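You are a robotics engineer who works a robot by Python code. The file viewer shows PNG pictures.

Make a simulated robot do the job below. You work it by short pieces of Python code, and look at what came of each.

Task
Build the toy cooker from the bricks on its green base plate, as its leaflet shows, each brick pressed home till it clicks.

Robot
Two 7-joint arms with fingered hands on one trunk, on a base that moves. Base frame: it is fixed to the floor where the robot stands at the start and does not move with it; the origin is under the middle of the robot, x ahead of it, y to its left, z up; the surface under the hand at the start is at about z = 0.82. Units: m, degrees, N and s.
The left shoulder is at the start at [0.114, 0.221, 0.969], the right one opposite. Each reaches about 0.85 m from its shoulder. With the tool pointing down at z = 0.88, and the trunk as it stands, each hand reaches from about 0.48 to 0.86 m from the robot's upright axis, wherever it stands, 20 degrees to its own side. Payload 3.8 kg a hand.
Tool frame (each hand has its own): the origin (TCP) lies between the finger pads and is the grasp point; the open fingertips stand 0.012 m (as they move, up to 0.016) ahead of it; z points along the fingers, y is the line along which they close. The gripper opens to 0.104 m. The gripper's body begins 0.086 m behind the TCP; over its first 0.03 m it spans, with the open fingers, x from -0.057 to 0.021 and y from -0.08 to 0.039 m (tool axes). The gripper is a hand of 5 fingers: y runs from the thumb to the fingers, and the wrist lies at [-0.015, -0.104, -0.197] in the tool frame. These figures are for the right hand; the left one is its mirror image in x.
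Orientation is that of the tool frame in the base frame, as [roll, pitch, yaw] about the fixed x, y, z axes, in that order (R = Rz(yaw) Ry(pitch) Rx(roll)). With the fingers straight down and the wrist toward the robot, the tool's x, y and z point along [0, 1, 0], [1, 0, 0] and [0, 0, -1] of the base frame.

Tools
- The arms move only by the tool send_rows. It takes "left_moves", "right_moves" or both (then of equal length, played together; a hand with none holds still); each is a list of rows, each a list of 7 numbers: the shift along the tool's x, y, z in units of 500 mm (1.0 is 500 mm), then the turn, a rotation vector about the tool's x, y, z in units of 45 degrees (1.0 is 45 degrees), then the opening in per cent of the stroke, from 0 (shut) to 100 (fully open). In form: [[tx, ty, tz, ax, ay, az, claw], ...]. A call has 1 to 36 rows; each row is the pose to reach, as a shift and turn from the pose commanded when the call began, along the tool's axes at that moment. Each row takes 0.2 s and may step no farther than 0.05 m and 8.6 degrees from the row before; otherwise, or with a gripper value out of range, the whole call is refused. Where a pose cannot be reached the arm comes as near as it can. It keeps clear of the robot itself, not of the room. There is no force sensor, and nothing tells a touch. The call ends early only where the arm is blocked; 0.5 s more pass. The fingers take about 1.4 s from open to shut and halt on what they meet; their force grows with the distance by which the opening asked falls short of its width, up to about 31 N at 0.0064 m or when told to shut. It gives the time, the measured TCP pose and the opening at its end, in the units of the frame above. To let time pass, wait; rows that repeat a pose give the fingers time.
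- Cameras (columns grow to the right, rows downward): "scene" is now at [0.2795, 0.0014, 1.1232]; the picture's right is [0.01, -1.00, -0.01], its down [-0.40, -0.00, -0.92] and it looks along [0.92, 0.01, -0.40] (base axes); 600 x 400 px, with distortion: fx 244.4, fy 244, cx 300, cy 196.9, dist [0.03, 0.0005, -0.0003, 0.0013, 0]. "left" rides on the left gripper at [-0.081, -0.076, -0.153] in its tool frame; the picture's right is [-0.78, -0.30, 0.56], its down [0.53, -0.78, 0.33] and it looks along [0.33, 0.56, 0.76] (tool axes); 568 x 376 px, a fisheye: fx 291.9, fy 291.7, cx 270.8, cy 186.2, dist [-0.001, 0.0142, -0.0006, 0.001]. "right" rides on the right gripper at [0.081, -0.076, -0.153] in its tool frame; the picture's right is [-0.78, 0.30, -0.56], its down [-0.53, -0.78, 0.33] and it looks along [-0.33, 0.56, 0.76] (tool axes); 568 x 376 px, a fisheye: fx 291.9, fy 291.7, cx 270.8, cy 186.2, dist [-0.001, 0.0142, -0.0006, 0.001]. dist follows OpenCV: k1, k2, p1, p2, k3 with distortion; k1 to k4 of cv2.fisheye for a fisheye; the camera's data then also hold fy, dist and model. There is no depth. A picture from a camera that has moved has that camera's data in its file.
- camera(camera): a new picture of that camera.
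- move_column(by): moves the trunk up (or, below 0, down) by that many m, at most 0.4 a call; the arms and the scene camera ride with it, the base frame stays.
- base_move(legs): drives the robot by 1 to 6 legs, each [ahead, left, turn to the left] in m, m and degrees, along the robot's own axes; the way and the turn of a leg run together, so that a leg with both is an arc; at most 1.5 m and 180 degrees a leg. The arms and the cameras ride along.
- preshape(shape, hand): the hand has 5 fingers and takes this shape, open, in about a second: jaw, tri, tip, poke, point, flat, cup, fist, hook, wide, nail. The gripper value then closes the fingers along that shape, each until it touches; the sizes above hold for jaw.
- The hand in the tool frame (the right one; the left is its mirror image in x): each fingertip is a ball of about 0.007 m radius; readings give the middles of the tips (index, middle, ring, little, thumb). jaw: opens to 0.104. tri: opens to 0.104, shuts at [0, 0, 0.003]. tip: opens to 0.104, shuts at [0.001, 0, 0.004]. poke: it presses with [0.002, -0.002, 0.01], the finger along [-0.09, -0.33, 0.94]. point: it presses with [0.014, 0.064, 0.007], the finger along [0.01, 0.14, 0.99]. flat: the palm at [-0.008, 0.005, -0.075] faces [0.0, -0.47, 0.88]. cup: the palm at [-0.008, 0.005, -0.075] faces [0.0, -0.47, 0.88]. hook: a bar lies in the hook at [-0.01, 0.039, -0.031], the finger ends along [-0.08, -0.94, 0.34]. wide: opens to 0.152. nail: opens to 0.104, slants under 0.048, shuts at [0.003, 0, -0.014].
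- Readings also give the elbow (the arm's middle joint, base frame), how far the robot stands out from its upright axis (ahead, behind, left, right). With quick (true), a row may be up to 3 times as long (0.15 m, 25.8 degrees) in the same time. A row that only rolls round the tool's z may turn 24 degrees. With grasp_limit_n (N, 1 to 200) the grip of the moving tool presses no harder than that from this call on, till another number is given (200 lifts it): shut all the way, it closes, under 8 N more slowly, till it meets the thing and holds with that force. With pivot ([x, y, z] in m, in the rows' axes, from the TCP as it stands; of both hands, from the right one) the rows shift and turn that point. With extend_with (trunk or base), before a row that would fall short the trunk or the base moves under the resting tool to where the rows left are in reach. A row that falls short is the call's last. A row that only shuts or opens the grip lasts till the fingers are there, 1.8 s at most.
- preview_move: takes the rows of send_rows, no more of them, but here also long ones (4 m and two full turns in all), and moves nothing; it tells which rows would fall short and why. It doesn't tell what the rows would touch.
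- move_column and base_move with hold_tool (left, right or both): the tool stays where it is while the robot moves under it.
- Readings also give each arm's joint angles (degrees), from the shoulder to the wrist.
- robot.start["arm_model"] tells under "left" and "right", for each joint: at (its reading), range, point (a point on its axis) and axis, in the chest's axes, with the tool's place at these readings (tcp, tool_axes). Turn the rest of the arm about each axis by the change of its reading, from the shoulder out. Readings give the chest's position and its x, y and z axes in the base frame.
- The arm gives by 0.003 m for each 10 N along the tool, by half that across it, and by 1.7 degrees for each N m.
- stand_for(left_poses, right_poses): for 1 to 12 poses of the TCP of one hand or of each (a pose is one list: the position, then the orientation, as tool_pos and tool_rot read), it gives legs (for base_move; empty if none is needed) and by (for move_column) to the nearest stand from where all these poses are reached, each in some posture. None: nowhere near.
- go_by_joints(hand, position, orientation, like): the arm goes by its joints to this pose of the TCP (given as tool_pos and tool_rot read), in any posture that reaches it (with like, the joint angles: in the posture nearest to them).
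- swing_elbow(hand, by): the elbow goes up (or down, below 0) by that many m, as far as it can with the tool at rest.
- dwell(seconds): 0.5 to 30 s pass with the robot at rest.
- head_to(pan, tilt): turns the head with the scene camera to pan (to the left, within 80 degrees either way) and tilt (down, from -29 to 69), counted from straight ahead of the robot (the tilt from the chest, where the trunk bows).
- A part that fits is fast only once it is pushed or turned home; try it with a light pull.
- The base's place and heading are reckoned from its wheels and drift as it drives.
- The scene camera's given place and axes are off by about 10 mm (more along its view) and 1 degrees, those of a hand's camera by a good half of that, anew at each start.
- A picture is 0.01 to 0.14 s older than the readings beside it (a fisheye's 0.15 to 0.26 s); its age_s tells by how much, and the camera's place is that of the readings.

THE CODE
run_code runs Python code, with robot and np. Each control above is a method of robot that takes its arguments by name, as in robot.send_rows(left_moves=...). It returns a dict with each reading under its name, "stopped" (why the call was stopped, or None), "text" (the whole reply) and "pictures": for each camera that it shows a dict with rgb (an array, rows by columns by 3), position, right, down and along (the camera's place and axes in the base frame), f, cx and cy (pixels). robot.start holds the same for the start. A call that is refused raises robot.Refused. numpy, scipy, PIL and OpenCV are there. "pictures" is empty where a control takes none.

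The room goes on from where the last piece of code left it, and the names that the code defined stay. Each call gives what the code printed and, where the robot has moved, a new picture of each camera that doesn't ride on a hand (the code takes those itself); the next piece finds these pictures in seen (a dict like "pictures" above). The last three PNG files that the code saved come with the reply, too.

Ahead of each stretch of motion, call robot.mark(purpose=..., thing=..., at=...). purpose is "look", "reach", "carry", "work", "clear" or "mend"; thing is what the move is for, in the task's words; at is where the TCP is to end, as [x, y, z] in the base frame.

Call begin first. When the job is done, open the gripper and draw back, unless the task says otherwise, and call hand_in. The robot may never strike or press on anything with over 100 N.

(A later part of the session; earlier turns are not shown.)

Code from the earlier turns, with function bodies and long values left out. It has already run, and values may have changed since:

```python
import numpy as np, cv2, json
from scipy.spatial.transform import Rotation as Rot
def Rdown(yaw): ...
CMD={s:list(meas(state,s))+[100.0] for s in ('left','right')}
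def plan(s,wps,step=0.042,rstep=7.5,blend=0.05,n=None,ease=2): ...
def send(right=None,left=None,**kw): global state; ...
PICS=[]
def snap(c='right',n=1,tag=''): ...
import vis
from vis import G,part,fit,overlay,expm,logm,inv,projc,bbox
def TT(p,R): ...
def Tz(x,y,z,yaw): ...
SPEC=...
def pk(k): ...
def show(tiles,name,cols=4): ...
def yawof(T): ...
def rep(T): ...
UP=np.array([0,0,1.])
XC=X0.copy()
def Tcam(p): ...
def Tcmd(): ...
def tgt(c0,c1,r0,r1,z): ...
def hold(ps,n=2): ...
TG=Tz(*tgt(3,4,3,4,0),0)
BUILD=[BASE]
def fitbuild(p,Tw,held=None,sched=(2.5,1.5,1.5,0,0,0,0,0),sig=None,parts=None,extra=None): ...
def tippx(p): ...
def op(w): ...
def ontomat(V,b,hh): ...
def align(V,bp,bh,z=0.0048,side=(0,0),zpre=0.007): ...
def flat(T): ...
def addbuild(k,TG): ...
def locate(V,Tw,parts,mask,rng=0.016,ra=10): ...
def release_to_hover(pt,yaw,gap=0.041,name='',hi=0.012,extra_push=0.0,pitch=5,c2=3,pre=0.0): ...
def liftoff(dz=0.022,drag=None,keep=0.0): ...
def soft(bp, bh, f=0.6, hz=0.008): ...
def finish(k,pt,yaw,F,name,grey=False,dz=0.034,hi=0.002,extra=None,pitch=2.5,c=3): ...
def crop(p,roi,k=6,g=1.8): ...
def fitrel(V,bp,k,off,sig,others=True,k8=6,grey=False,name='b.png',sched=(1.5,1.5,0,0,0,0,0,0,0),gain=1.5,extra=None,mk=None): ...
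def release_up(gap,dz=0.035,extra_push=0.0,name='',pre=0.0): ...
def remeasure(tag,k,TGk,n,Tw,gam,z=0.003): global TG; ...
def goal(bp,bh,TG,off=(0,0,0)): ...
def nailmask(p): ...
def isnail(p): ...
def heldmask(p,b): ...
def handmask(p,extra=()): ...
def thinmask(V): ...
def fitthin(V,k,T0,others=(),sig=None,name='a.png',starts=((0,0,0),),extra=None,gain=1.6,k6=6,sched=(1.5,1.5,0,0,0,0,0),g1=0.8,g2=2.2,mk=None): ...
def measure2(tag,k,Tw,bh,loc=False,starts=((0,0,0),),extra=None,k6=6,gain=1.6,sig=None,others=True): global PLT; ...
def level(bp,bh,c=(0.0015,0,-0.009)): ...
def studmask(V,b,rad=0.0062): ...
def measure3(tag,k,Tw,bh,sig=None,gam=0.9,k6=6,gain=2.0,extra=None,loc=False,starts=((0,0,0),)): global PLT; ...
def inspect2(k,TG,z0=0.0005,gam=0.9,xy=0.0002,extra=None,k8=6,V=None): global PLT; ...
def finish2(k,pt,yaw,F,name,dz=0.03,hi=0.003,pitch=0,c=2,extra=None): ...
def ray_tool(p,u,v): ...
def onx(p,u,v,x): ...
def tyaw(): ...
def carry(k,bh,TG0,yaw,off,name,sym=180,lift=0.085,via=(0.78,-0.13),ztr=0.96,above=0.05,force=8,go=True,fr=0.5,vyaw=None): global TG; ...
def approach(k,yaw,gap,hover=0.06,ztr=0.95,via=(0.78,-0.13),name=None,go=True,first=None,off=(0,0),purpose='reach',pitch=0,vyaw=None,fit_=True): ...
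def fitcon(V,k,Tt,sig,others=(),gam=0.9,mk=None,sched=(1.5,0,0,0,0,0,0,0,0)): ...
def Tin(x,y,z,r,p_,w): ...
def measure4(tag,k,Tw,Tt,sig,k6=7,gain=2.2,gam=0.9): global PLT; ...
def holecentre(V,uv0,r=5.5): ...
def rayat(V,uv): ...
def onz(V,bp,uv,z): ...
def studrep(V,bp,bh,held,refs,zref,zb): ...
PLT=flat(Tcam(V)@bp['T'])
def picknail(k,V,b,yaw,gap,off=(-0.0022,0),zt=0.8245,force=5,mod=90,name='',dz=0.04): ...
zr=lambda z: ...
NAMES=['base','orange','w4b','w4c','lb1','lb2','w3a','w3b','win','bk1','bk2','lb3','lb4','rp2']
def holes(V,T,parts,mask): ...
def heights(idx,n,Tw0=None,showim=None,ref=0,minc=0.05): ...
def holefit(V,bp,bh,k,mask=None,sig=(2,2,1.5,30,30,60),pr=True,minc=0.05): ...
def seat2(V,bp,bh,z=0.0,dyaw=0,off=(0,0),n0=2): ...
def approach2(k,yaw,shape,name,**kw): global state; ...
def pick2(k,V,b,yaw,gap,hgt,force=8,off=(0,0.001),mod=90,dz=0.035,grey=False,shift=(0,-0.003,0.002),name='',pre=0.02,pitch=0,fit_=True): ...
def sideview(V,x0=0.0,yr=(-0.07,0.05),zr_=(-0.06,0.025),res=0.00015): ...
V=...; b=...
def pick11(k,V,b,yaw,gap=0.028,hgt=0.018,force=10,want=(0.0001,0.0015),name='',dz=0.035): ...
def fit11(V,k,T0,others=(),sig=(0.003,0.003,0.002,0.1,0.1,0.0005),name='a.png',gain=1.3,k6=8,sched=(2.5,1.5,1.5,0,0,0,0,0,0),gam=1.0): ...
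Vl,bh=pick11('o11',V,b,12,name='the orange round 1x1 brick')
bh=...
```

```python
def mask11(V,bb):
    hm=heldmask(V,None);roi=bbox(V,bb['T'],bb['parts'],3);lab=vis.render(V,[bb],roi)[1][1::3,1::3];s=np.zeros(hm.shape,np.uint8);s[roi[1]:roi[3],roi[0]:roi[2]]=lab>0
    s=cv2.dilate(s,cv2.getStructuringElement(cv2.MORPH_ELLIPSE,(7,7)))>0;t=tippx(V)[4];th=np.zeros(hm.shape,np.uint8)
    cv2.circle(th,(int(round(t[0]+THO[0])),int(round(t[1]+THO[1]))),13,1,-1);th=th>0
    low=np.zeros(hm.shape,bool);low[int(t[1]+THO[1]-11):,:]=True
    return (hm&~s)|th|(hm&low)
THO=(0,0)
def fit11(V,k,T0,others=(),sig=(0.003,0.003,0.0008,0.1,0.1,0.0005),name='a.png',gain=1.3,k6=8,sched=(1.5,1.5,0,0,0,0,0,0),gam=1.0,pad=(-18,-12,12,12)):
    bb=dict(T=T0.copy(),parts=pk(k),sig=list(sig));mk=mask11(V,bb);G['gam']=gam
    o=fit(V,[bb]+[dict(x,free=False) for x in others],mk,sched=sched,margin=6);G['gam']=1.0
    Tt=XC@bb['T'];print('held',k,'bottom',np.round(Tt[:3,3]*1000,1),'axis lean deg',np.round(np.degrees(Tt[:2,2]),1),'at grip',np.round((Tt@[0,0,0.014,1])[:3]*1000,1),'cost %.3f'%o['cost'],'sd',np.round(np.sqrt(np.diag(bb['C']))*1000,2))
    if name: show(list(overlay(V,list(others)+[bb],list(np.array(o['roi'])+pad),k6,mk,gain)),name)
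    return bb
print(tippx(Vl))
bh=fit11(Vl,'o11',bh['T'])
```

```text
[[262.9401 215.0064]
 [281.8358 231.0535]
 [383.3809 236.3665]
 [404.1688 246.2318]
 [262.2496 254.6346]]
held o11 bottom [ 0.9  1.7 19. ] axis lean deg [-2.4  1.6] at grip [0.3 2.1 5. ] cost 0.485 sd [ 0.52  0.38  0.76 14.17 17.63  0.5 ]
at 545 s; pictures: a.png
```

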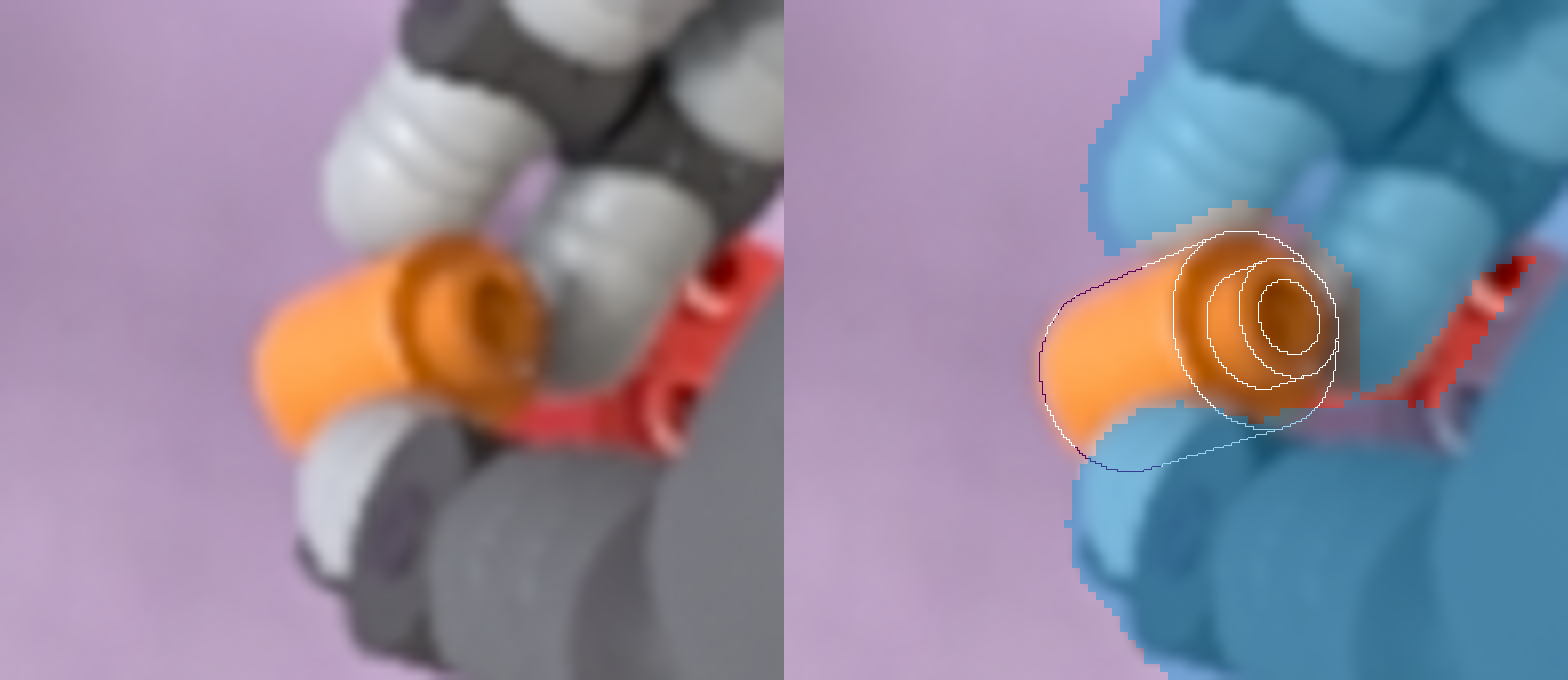

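```python
def setlean(bh,lean=None,pos=None,f=None):
    Tt=XC@bh['T'];a=Tt[:3,2].copy();l=np.radians(lean) if lean is not None else a[:2]*f;n=np.r_[l,-np.sqrt(1-l@l)]
    v=np.cross(a,n);Tt[:3,:3]=Rot.from_rotvec(v).as_matrix()@Tt[:3,:3]
    if pos is not None:Tt[:3,3]=pos
    return dict(T=inv(XC)@Tt,parts=bh['parts'])
def measure11(tag,k,Tw,bh,loc=False,sigz=0.0008,gain=1.4,gam=1.0,k6=7):
    global PLT
    V=snap(n=3,tag=tag)
    if loc:
        roi=bbox(V,bh['T'],bh['parts'],3);lab=vis.render(V,[bh],roi)[1][1::3,1::3];s=np.zeros((376,568),np.uint8);s[roi[1]:roi[3],roi[0]:roi[2]]=lab>0
        Tw=locate(V,flat(Tw),BUILD,heldmask(V,None)|(cv2.dilate(s,np.ones((9,9),np.uint8))>0),rng=0.008,ra=5)
    bp,o1,mk1=fitbuild(V,Tw,bh,sched=(2.5,1.5,1.5,0,0,0,0,0));PLT=flat(Tcam(V)@bp['T'])
    b2=fit11(V,k,bh['T'],[bp],sig=(0.003,0.003,sigz,0.1,0.1,0.0005),name='b.png',gain=gain,gam=gam,k6=k6,pad=(-30,-14,12,14))
    rel=inv(bp['T'])@b2['T'];d=inv(bp['T'])[:3,3]-rel[:3,3];d=d/d[2]
    print('REL bottom',np.round((rel[:3,3]-TG[:3,3])*1000,1),'lean',np.round(np.degrees(rel[:2,2]),1),'per mm higher',np.round(d[:2],2),V['tips'][[0,1,4]].tolist())
    return V,bp,b2
bh=setlean(bh,f=0.6,pos=[0.0009,0.0016,0.0188])
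r=carry('o11',bh,Tz(*tgt(6,6,4,4,12),0),yawof(PLT)+90,off=(0,0,0.012),name='the orange round 1x1 brick',sym=1,via=(0.76,-0.20),lift=0.06,ztr=0.975,above=0.015,force=10)
V,bp,bh=measure11('o11 over','o11',PLT,bh,loc=True)
```

```text
23 bad 0 minelbow 1.082 margin 8 end elbow [ 0.374 -0.491  1.095] q [105 122 -87  91  97 -60 -17]
every row is in reach
right t 550.2 pos [ 0.8007 -0.5157  0.9359] err mm [-0.4 -1.7  0.6] rot err [-0.22 -0.29 -0.23] w 0.0085 elbow [0.3711, -0.4911, 1.0928] q [106.4, 122.0, -87.6, 90.5, 96.2, -59.9, -17.2]
build world [ 773.8 -477.9  826.2] [ -0.13  -0.25 -79.05] cost 0.369 sd [0.06 0.05 0.09 0.59 0.67 0.52] step [ 0.    0.    0.    0.01 -0.01 -0.  ]
held o11 bottom [ 1.   3.  19.3] axis lean deg [-3.1 -0.3] at grip [0.3 3.  5.3] cost 0.529 sd [ 0.46  0.4   0.76 15.31 15.73  0.5 ]
REL bottom [ 1.6 -0.9 11.6] lean [ 1.6 -1.4] per mm higher [-0.48 -0.5 ] [[0.0088, 0.0109, 0.0032], [-0.009, 0.0082, 0.0033], [-0.0006, -0.0122, 0.0033]]
at 550 s; pictures: scene, b.png
```

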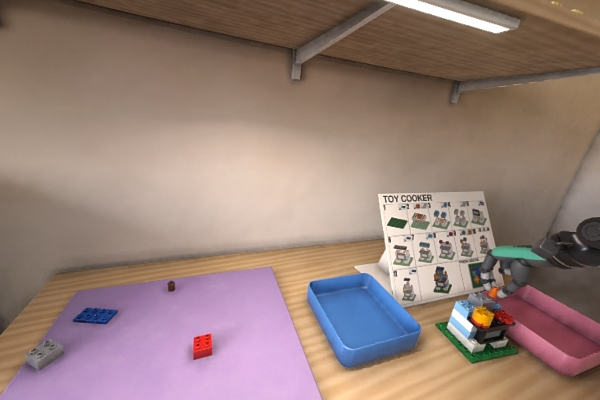

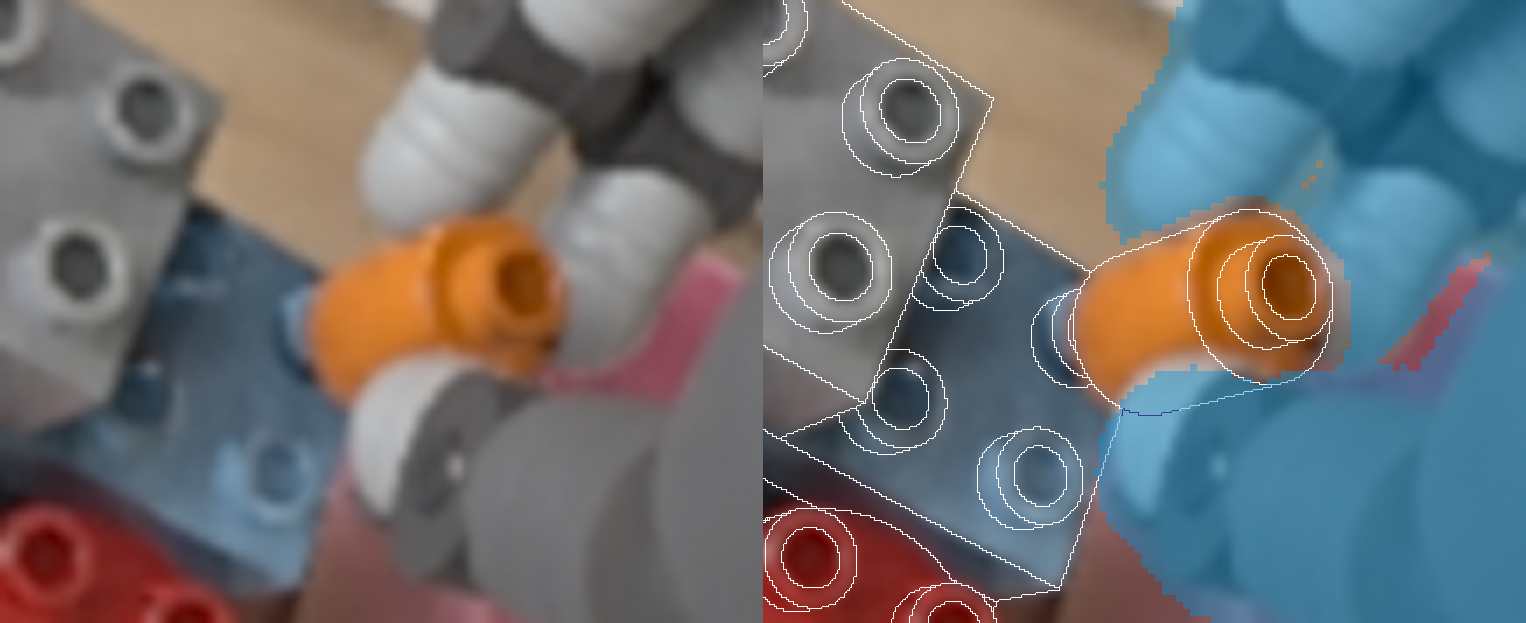

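```python
_m11=mask11
def mask11(V,bb):
    m=_m11(V,bb);t=tippx(V)[4];im=cv2.GaussianBlur(V['f32'],(0,0),0.5)+2;sat=(im.max(2)-im.min(2))/im.max(2)
    yy,xx=np.mgrid[:376,:568];near=(np.hypot(xx-t[0],yy-t[1])<19)&(sat<0.33)&(xx>t[0]-13)
    return m|(cv2.dilate(near.astype(np.uint8),np.ones((3,3),np.uint8))>0)
def rel11(bp,b2):
    rel=inv(bp['T'])@b2['T'];d=inv(bp['T'])[:3,3]-rel[:3,3];d=d/d[2]
    print('REL bottom',np.round((rel[:3,3]-TG[:3,3])*1000,1),'lean',np.round(np.degrees(rel[:2,2]),1),'top',np.round(((rel@[0,0,0.0234,1])[:2]-TG[:2,3])*1000,1),'per mm higher',np.round(d[:2],2))
T0=setlean(bh,lean=(-1.5,1),pos=[0.0009,0.0018,0.0188])['T']
b1=fit11(Vl,'o11',T0,name='a.png')
bh=fit11(V,'o11',T0,[bp],name='b.png',pad=(-30,-14,12,14),k6=7);rel11(bp,bh)
```

```text
held o11 bottom [ 0.7  1.8 19.3] axis lean deg [-2.4  1.6] at grip [0.1 2.2 5.3] cost 0.408 sd [ 0.49  0.34  0.74 12.13 15.3   0.5 ]
held o11 bottom [ 0.9  3.1 19.4] axis lean deg [-2.9 -0.2] at grip [0.2 3.  5.5] cost 0.409 sd [ 0.44  0.36  0.74 13.19 14.19  0.5 ]
REL bottom [ 1.8 -0.9 11.5] lean [ 1.4 -1.4] top [ 2.4 -1.4] per mm higher [-0.48 -0.5 ]
at 550 s; pictures: a.png, b.png
```

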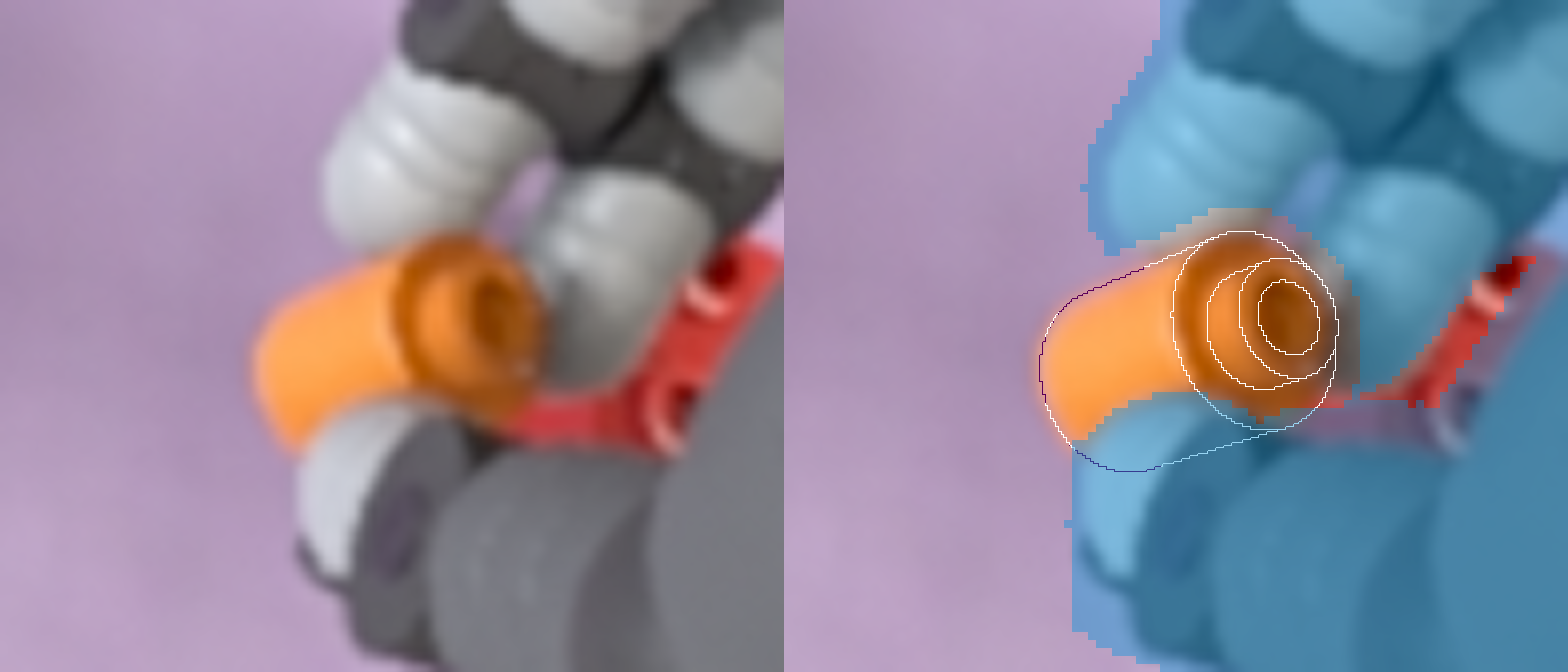

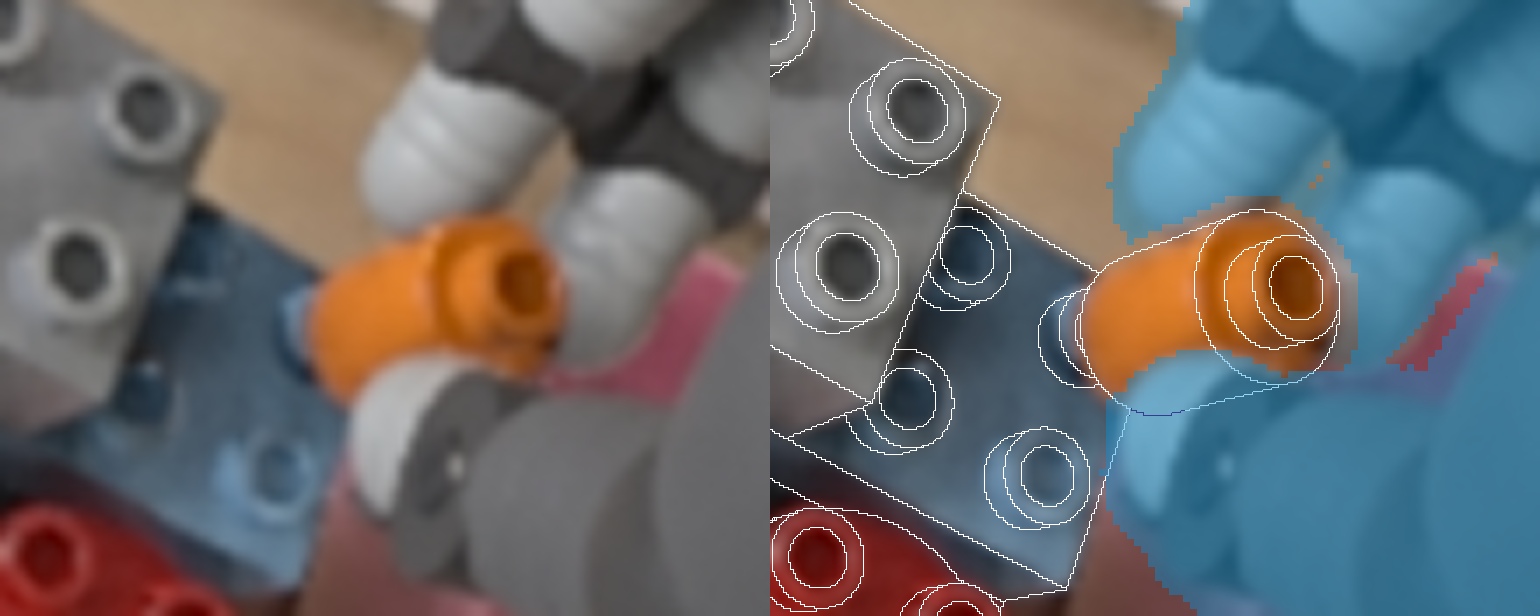

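```python
BT=np.array([0.0001,0.0002,0])
T0=setlean(bh,f=1,pos=[0.0019,0.0021,0.0174])['T'];bh=fit11(V,'o11',T0,[bp],sig=(0.003,0.003,0.0002,0.1,0.1,0.0005),name=None);rel11(bp,bh)
bm=setlean(bh,lean=(-2.4,0.2))
Tw=align(V,bp,bm,z=0.0058,zpre=0.008)
V,bp,bh=measure11('o11 near','o11',Tw,bm,sigz=0.0002);rel11(bp,bh)
```

```text
held o11 bottom [ 1.6  2.4 17.5] axis lean deg [-2.3 -1.2] at grip [1.1 2.1 3.5] cost 0.426 sd [ 0.27  0.28  0.2  13.2  13.7   0.5 ]
REL bottom [ 1.  -1.6 13.4] lean [ 0.8 -2.3] top [ 1.3 -2.6] per mm higher [-0.48 -0.5 ]
right t 551.2 pos [ 0.8049 -0.5132  0.9271] err mm [ 2.  -0.9 -0.6] rot err [ 0.15 -0.07 -0.23] w 0.0086 elbow [0.3758, -0.4878, 1.0942] q [105.7, 121.3, -88.3, 90.6, 95.3, -59.2, -16.5]
build world [ 771.9 -477.   826.7] [ -0.17  -0.16 -79.06] cost 0.364 sd [0.06 0.05 0.08 0.58 0.66 0.49] step [-0.01  0.   -0.01 -0.    0.17 -0.03]
held o11 bottom [ 1.9  1.1 17.5] axis lean deg [-2.9  2.2] at grip [1.2 1.7 3.5] cost 0.320 sd [ 0.31  0.28  0.2  13.11 13.99  0.5 ]
REL bottom [-0.4 -0.4  6.1] lean [0.9 2.1] per mm higher [-0.48 -0.47] [[0.0088, 0.0109, 0.0032], [-0.009, 0.0082, 0.0033], [-0.0006, -0.0122, 0.0033]]
REL bottom [-0.4 -0.4  6.1] lean [0.9 2.1] top [-0.   0.5] per mm higher [-0.48 -0.47]
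at 551 s; pictures: scene, b.png
```

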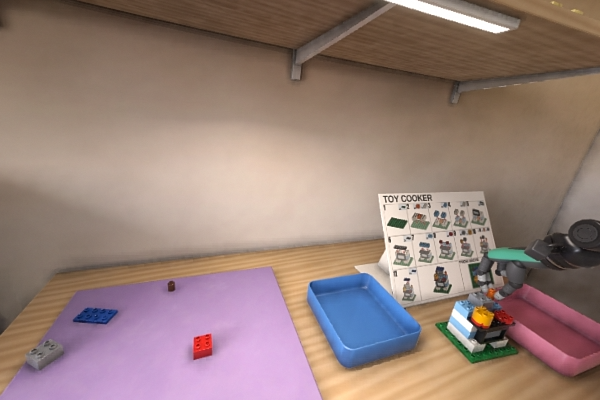

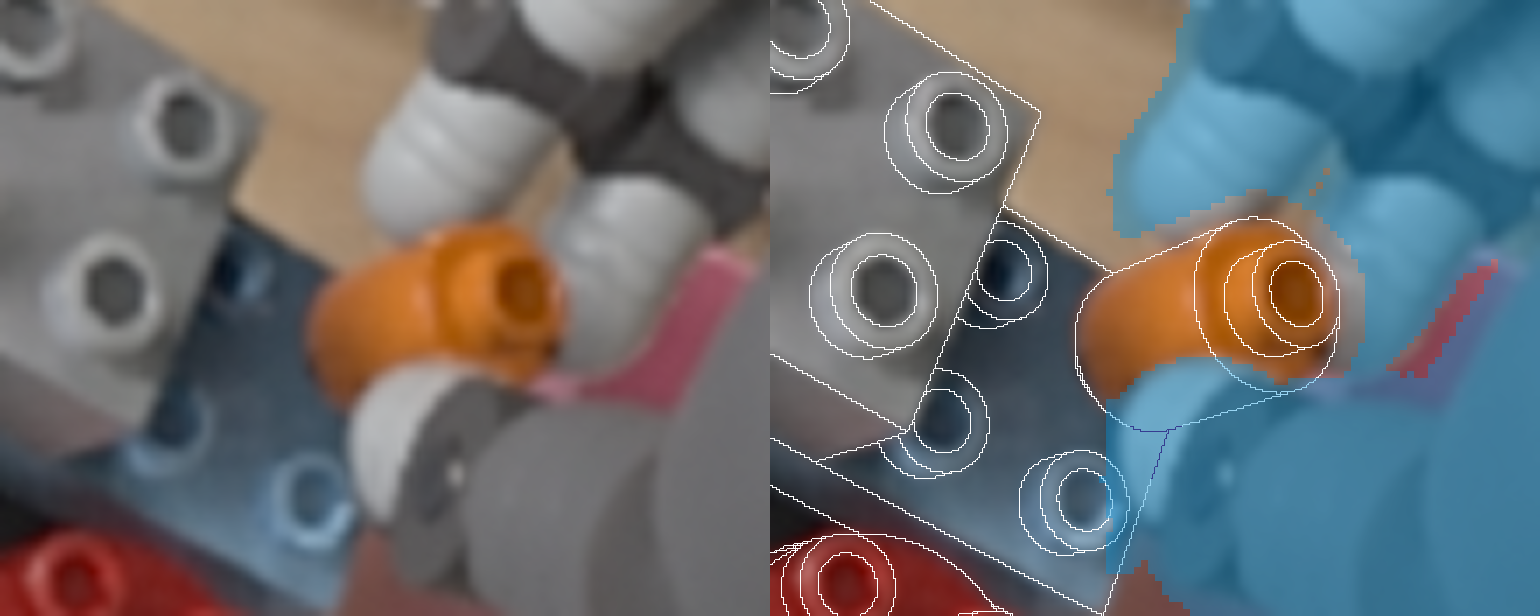

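```python
Tt=XC@bh['T'];bm=setlean(bh,lean=(-2.4,0.6),pos=Tt[:3,3]+[-0.0001,0.0004,0])
robot.mark(purpose='work',thing='set the orange round 1x1 brick on its stud',at=[float(x) for x in goal(bp,bm,TG,(0,0,0))[:3,3]])
Tw=seat2(V,bp,bm,z=0.0005,n0=1)
V,bp,bh=measure11('o11 seat','o11',Tw,bm,sigz=0.0004);rel11(bp,bh)
```

```text
right t 552.9 pos [ 0.8026 -0.5109  0.925 ] err mm [-0.4  1.5  2.9] rot err [-0.14 -0.27  0.21] w 0.0091 elbow [0.3743, -0.4919, 1.0892] q [108.0, 121.6, -90.3, 91.1, 93.8, -58.8, -16.9]
build world [ 773.1 -477.5  826.5] [ -0.17  -0.12 -78.99] cost 0.385 sd [0.05 0.04 0.07 0.55 0.62 0.48] step [ 0.    0.    0.    0.02 -0.02 -0.01]
held o11 bottom [ 1.9  2.  17.5] axis lean deg [-0.1 -0.3] at grip [1.8 1.9 3.5] cost 0.326 sd [ 0.41  0.37  0.39 16.32 16.18  0.5 ]
REL bottom [-1.2  0.9  2.5] lean [-2.6 -1. ] per mm higher [-0.5 -0.5] [[0.0095, 0.012, 0.0036], [-0.0091, 0.0072, 0.0015], [0.0009, -0.0124, 0.0032]]
REL bottom [-1.2  0.9  2.5] lean [-2.6 -1. ] top [-2.3  0.5] per mm higher [-0.5 -0.5]
at 553 s; pictures: scene, b.png
```

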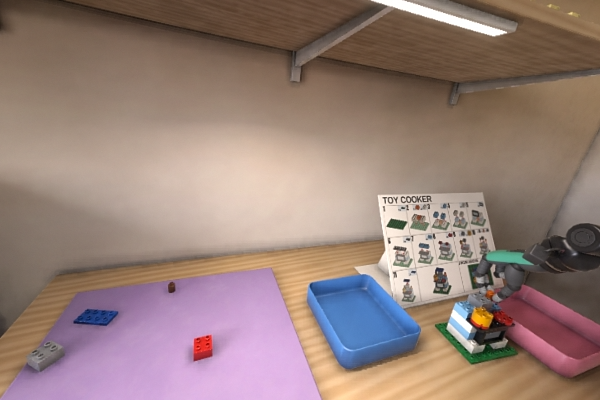

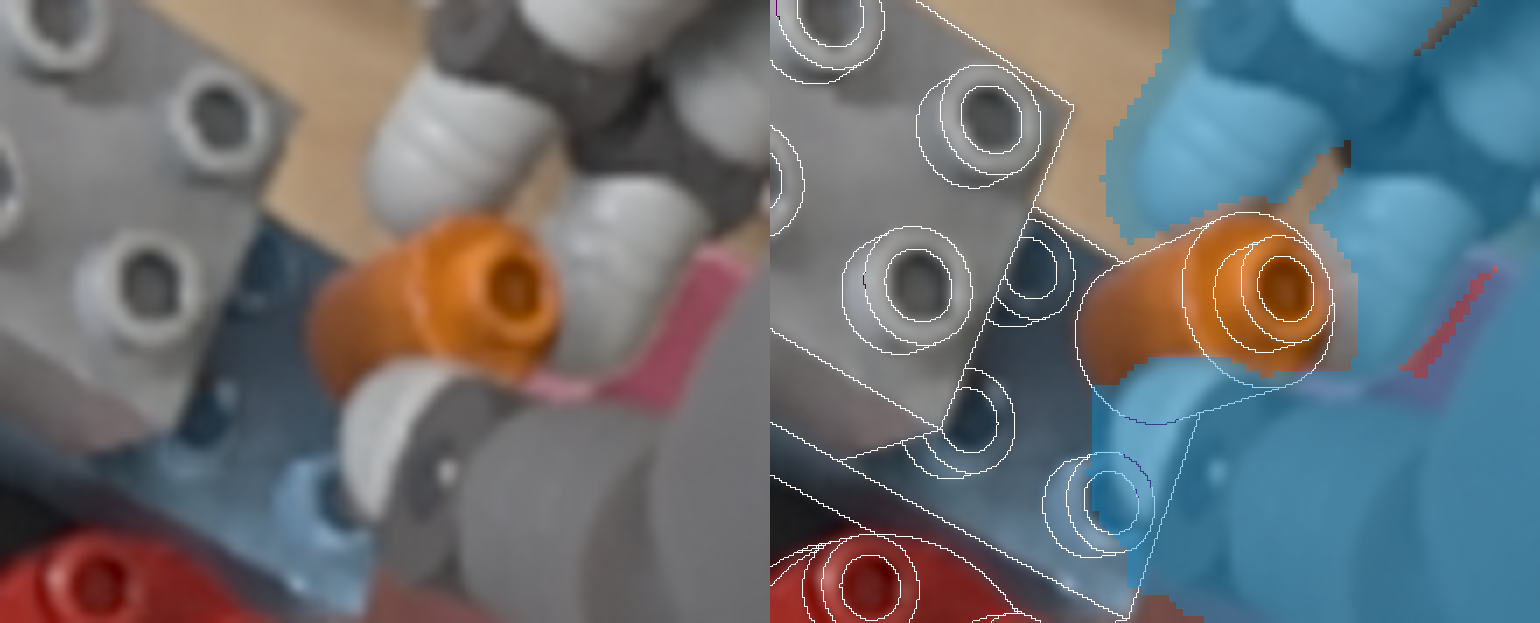

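```python
p,R,c=CMD['right'];ex_=PLT[:3,0];ey=PLT[:3,1];Tw=Tcam(V)@bp['T']
d=ex_*0.0015-ey*0.0003;p1=p+UP*0.0016
send(hold([(p1,R,c),(p1,R,c),(p1+d*0.35,R,c),(p1+d*0.7,R,c),(p1+d,R,c),(p1+d,R,c),(p1+d-UP*0.001,R,c)]))
V,bp,bh=measure11('o11 slide','o11',Tw,bh,sigz=0.0004);rel11(bp,bh)
```

```text
right t 554.9 pos [ 0.8031 -0.5136  0.925 ] err mm [0.2 0.3 2.3] rot err [-0.06 -0.15  0.2 ] w 0.0091 elbow [0.3743, -0.4919, 1.0892] q [108.0, 121.6, -90.3, 90.9, 94.1, -58.9, -17.2]
build world [ 771.8 -478.7  827.5] [ -0.19  -0.21 -79.03] cost 0.401 sd [0.05 0.04 0.07 0.55 0.63 0.48] step [-0. -0.  0.  0.  0.  0.]
held o11 bottom [ 2.1  2.4 17.6] axis lean deg [-1.  -0.8] at grip [1.9 2.2 3.6] cost 0.340 sd [ 0.4   0.37  0.39 16.17 15.29  0.5 ]
REL bottom [-0.6  0.5  2.2] lean [-1.6 -1.5] per mm higher [-0.49 -0.5 ] [[0.0095, 0.012, 0.0036], [-0.0091, 0.0072, 0.0015], [0.0009, -0.0124, 0.0032]]
REL bottom [-0.6  0.5  2.2] lean [-1.6 -1.5] top [-1.2 -0.1] per mm higher [-0.49 -0.5 ]
at 555 s; pictures: scene, b.png
```

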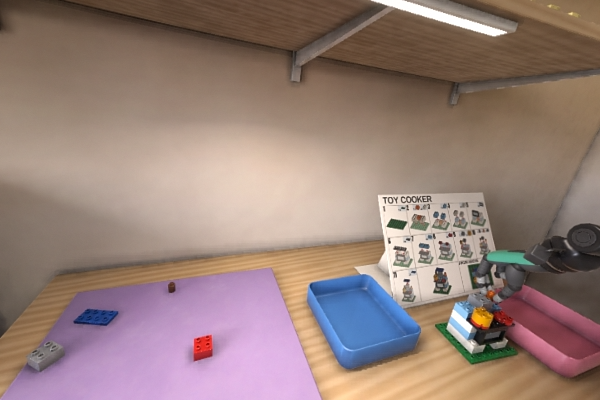

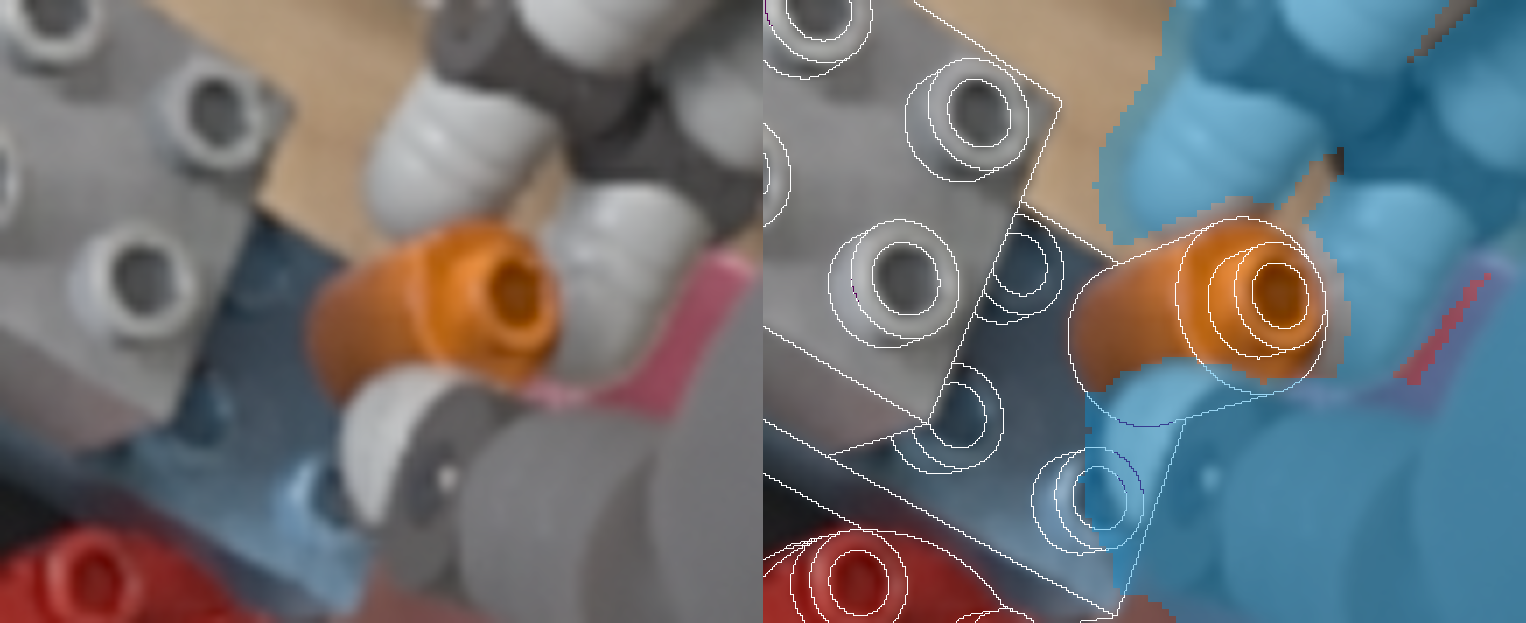

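```python
p,R,c=CMD['right'];Tw=Tcam(V)@bp['T']
d=ex_*0.0016+ey*0.0007;p1=p+UP*0.0012
send(hold([(p1,R,c),(p1+d*0.3,R,c),(p1+d*0.65,R,c),(p1+d,R,c),(p1+d,R,c),(p1+d-UP*0.001,R,c),(p1+d-UP*0.002,R,c)]))
V,bp,bh=measure11('o11 slide2','o11',Tw,bh,sigz=0.0004);rel11(bp,bh)
```

```text
right t 556.8 pos [ 0.8038 -0.5153  0.9236] err mm [-0.1  0.   1.7] rot err [-0.15 -0.17  0.2 ] w 0.009 elbow [0.3782, -0.4884, 1.0911] q [107.9, 121.4, -90.4, 90.3, 94.2, -58.7, -17.5]
build world [ 772.4 -479.9  827.4] [ -0.08  -0.17 -79.51] cost 0.376 sd [0.05 0.04 0.07 0.54 0.61 0.47] step [ 0.   -0.   -0.   -0.01 -0.01 -0.01]
held o11 bottom [ 1.7  1.8 17.7] axis lean deg [-3.5  2.1] at grip [0.8 2.4 3.8] cost 0.306 sd [ 0.4   0.35  0.39 14.82 15.64  0.5 ]
REL bottom [1.  0.8 1. ] lean [0.8 1.5] per mm higher [-0.49 -0.5 ] [[0.0071, 0.0127, 0.0033], [-0.0108, 0.0075, 0.0031], [0.0001, -0.0117, 0.0029]]
REL bottom [1.  0.8 1. ] lean [0.8 1.5] top [1.3 1.4] per mm higher [-0.49 -0.5 ]
at 557 s; pictures: scene, b.png
```

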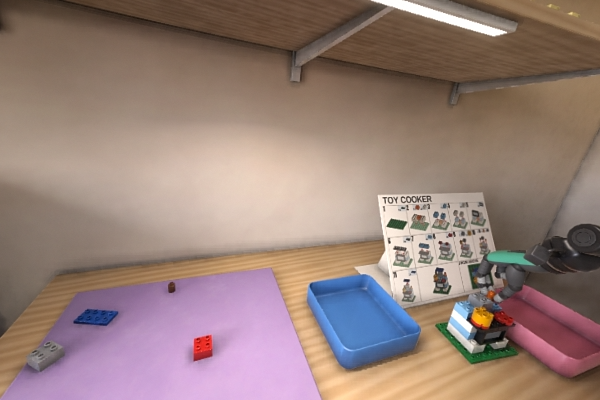

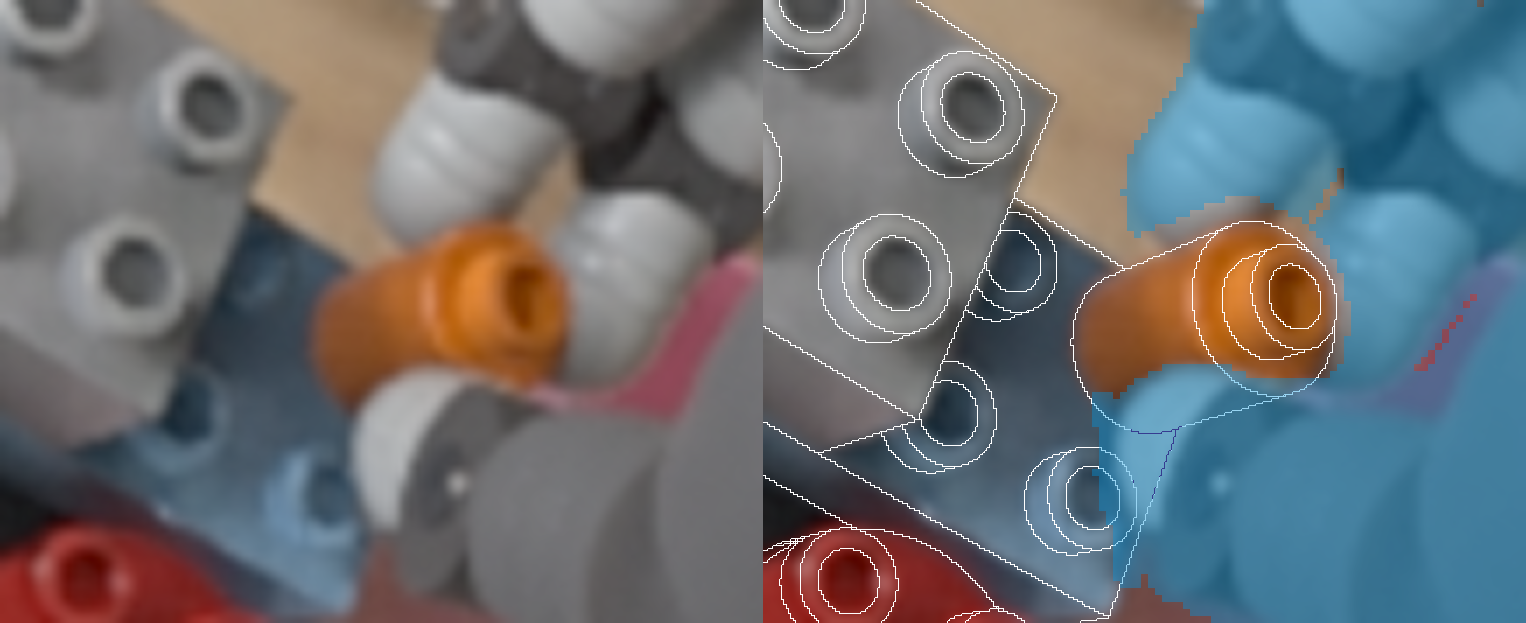

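```python
p,R,c=CMD['right'];Tw=Tcam(V)@bp['T'];p1=p-ex_*0.0003-ey*0.0003
robot.mark(purpose='work',thing='press the orange round 1x1 brick home',at=[float(x) for x in p-UP*0.002])
send(hold([(p1-UP*z,R,c) for z in (0.0015,0.003,0.0045,0.006)]),grasp_limit_n=13)
V,bp,bh=measure11('o11 push','o11',Tw,bh,sigz=0.0008);rel11(bp,bh)
def upright11(V,bp,k,z0=0.001,name='a.png',gam=1.0,gain=1.4):
    b=dict(T=bp['T']@TT([0,0,z0],np.eye(3))@TG,parts=pk(k),sig=[0.0001,0.0001,0.003,0.01,0.01,0.0005]);mk=mask11(V,b);G['gam']=gam
    o=fit(V,[b,dict(bp,free=False)],mk,sched=(1.5,0,0,0,0,0,0),margin=6);G['gam']=1.0;print('upright: cost %.3f'%o['cost'],end=' ');rel11(bp,b)
    if name: show(list(overlay(V,[bp,b],list(np.array(o['roi'])+(-30,-14,12,14)),7,mk,gain)),name)
    return b
b=upright11(V,bp,'o11');o=holefit(V,bp,b,'o11',free=True,sig=(0.05,0.05,3,1,1,1))
```

```text
right t 558.1 pos [ 0.8037 -0.5155  0.921 ] err mm [ 0.1 -0.4  5.1] rot err [-0.12 -0.37  0.21] w 0.0088 elbow [0.3765, -0.4909, 1.0905] q [107.9, 121.4, -91.1, 90.3, 94.3, -57.9, -17.7]
build world [ 772.6 -478.9  827.1] [ -0.15  -0.1  -79.52] cost 0.363 sd [0.05 0.04 0.07 0.49 0.58 0.45] step [-0.   -0.   -0.   -0.04  0.05 -0.02]
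held o11 bottom [ 2.6  0.9 17.7] axis lean deg [-6.   5.2] at grip [1.2 2.1 3.9] cost 0.316 sd [ 0.65  0.54  0.72 20.58 20.25  0.5 ]
REL bottom [ 0.3  0.2 -2.1] lean [3.2 4.4] per mm higher [-0.49 -0.5 ] [[0.0091, 0.0109, 0.0037], [-0.0087, 0.0077, 0.003], [-0.0004, -0.0123, 0.0014]]
REL bottom [ 0.3  0.2 -2.1] lean [3.2 4.4] top [1.6 2. ] per mm higher [-0.49 -0.5 ]
upright: cost 0.340 REL bottom [-0.   0.   0.4] lean [-0.2  0.5] top [-0.1  0.2] per mm higher [-0.5 -0.5]
HOLES n 30 1 REL [ 0.3  0.2 -0.5] [-0.41 -0.34 -0.02] per mm higher [-0.58 -0.59] res [0.08 0.98]
at 558 s; pictures: scene, b.png, a.png
```

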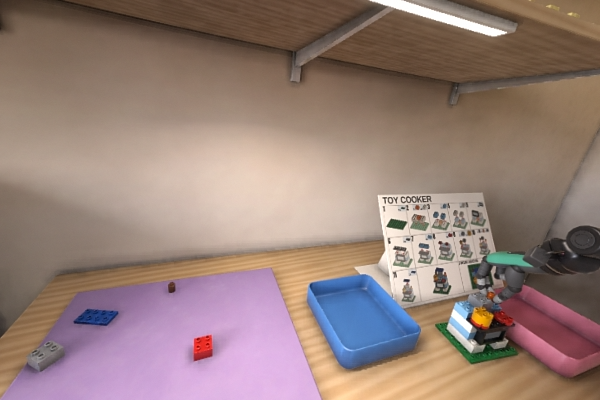

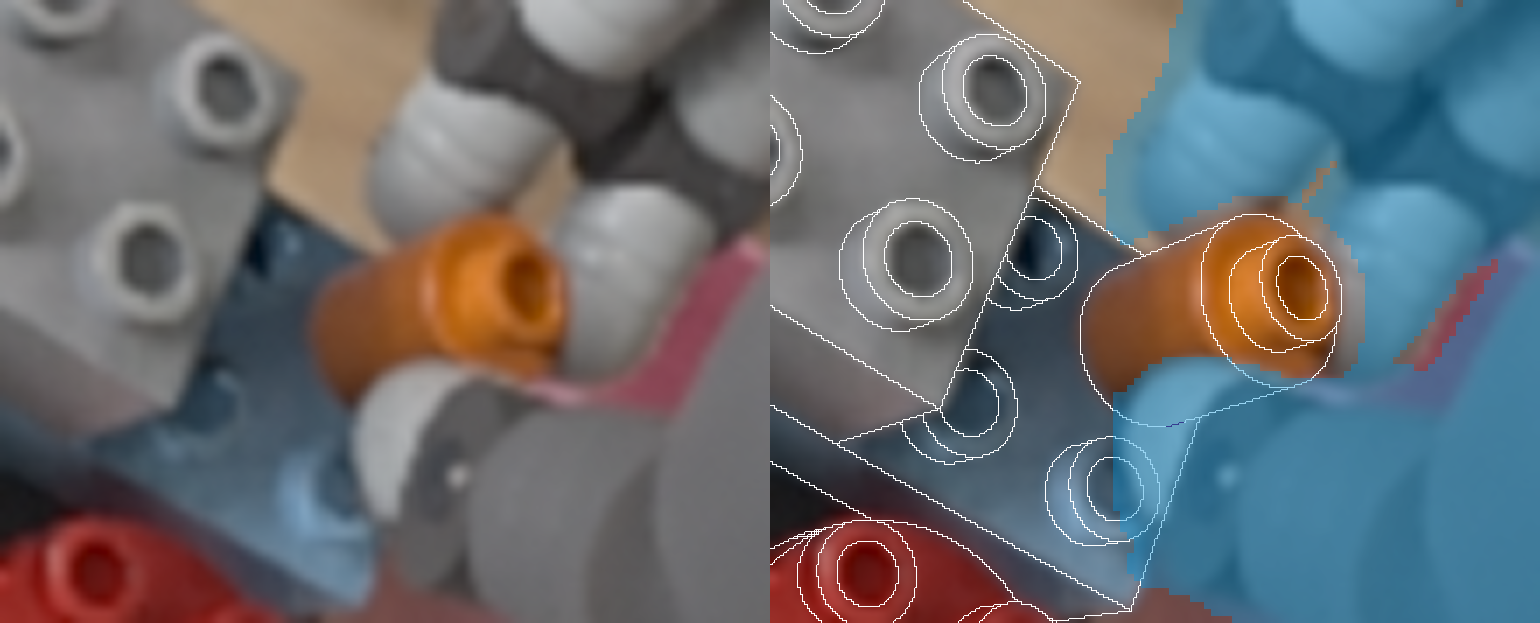

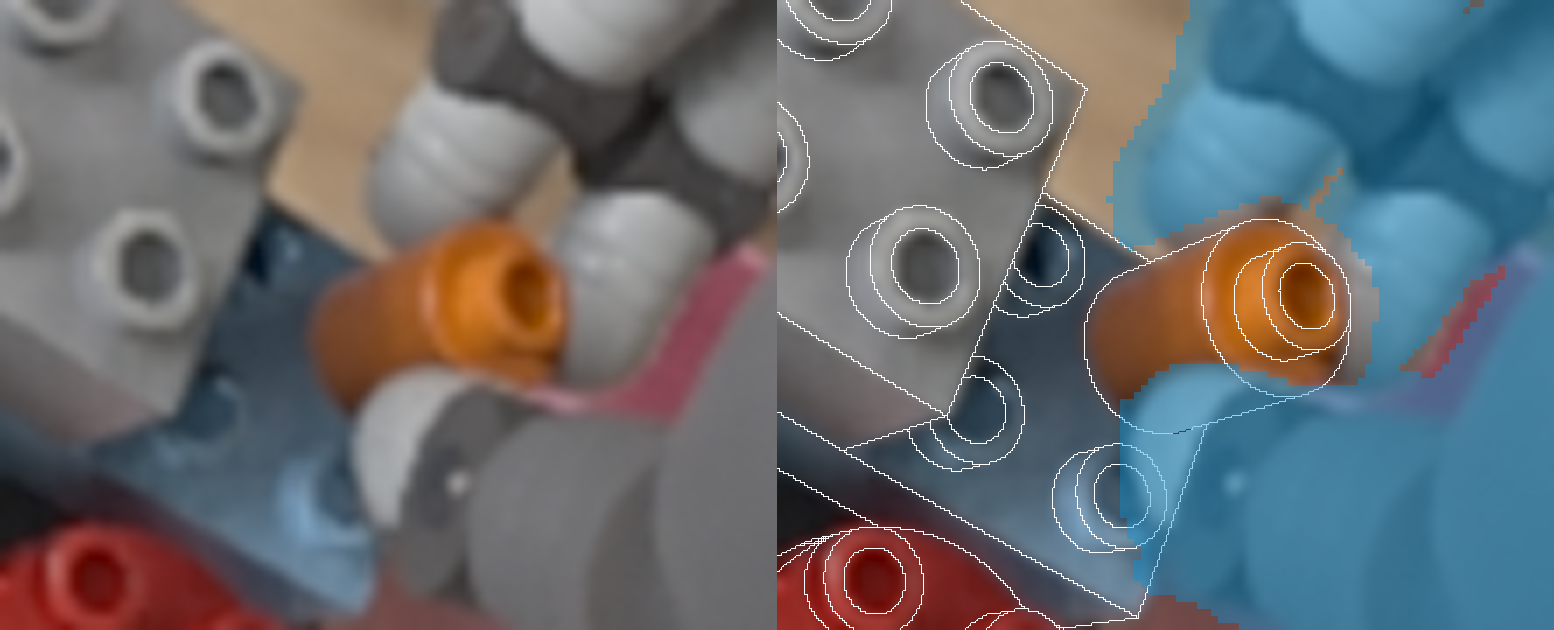

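```python
p,R,c=CMD['right'];Tw=Tcam(V)@bp['T']
send(hold([(p-UP*z,R,c) for z in (0.0015,0.003)]),grasp_limit_n=17)
V,bp,bh=measure11('o11 push2','o11',Tw,bh,sigz=0.0008);rel11(bp,bh)
b=upright11(V,bp,'o11',name=None);o=holefit(V,bp,b,'o11',free=True,sig=(0.05,0.05,3,1,1,1))
```

```text
right t 559.1 pos [ 0.8037 -0.516   0.9207] err mm [ 0.1 -0.9  7.8] rot err [-0.16 -0.68  0.03] w 0.0081 elbow [0.3765, -0.4909, 1.0905] q [107.9, 121.5, -91.3, 90.3, 94.3, -57.4, -17.7]
build world [ 772.6 -477.2  826.6] [ -0.08  -0.12 -79.5 ] cost 0.378 sd [0.05 0.04 0.07 0.49 0.58 0.44] step [-0.01 -0.    0.   -0.03  0.08  0.01]
held o11 bottom [ 4.   0.7 17.7] axis lean deg [-7.6  5.3] at grip [2.1 2.  3.8] cost 0.337 sd [ 0.68  0.53  0.73 19.45 21.2   0.5 ]
REL bottom [ 0.1  0.1 -2.6] lean [4.7 4.3] per mm higher [-0.48 -0.5 ] [[0.0092, 0.0109, 0.0033], [-0.0076, 0.007, 0.0032], [0.0007, -0.0109, 0.0028]]
REL bottom [ 0.1  0.1 -2.6] lean [4.7 4.3] top [2.  1.9] per mm higher [-0.48 -0.5 ]
upright: cost 0.376 REL bottom [0.  0.  0.3] lean [0.1 0.1] top [0. 0.] per mm higher [-0.49 -0.51]
HOLES n 30 1 REL [ 0.2  0.1 -0.2] [-0.   -0.02  0.05] per mm higher [-0.58 -0.6 ] res [0.07 0.37]
at 559 s; pictures: scene, b.png
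```

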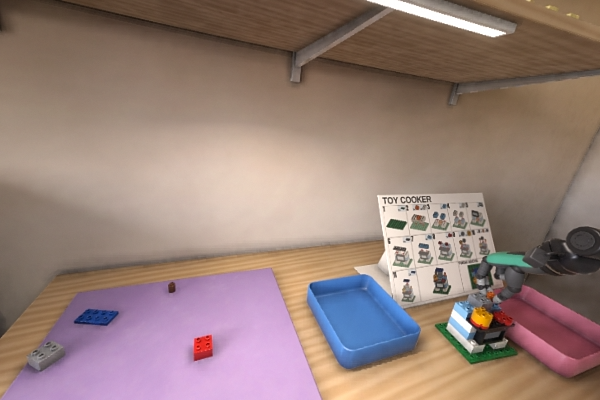

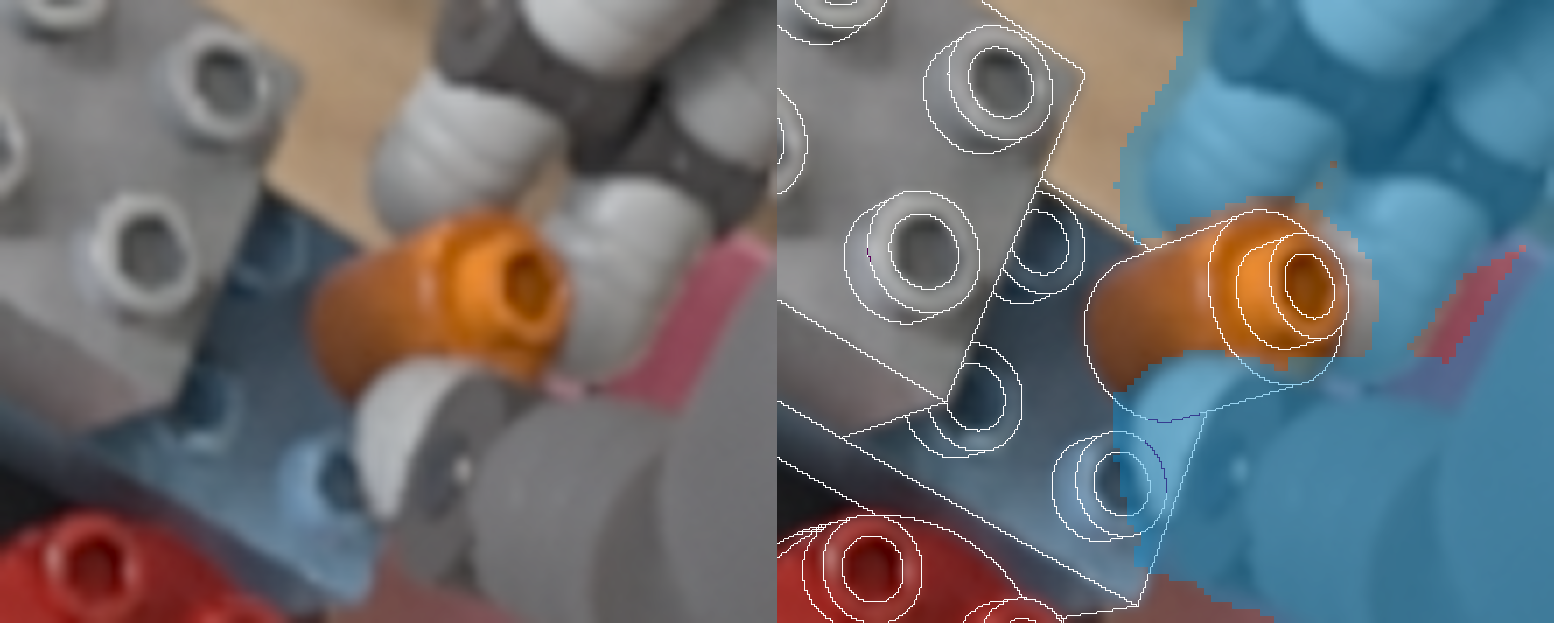

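```python
r=release_up(0.026,dz=0.036,name='the orange round 1x1 brick')
addbuild('o11',TG);NAMES.append('o11');PLT[2,3]=0.8277
V=snap(n=3,tag='o11 placed');V,bp,H=heights(len(PICS)-1,len(BUILD));PLT=flat(Tcam(V)@bp['T']);PLT[2,3]=0.8277
roi=bbox(V,bp['T'],BUILD,6);show(list(overlay(V,[bp],roi,4,None,1.4)),'b.png')
for yaw in (20,30,45): approach('brown',yaw,0.034,off=(0,-0.001),hover=0.05,via=(0.80,-0.18),ztr=0.97,vyaw=(11+yaw)/2,go=False)
```

```text
right t 562.1 pos [ 0.8042 -0.5153  0.9553] err mm [ 0.6 -0.2 -1.1] rot err [-0.07 -0.05  0.1 ] w 0.027 elbow [0.3822, -0.4915, 1.0957] q [106.6, 120.6, -84.5, 89.7, 94.5, -63.6, -16.9]
192 o11 placed yaw 11 ref base 10 | bk1(2) -0.58±1.01 bk2(2) -0.89±0.65 lb3(1) -0.79±0.62 lb4(4) -1.11±0.66 rp2(4) -0.98±0.57 yel(4) -1.07±0.81 grey1(4) -1.17±0.63 o11(1) -0.90±0.61 rms 0.55
23 bad 0 minelbow 1.081 margin 21 end elbow [ 0.646 -0.11   1.081] q [ 96  16 -85  56  55 -67  54]
every row is in reach
23 bad 0 minelbow 1.081 margin 22 end elbow [ 0.65  -0.122  1.081] q [ 96  18 -85  58  60 -61  43]
every row is in reach
23 bad 0 minelbow 1.081 margin 24 end elbow [ 0.652 -0.131  1.081] q [ 96  20 -85  56  71 -55  22]
every row is in reach
at 562 s; pictures: scene, b.png
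```

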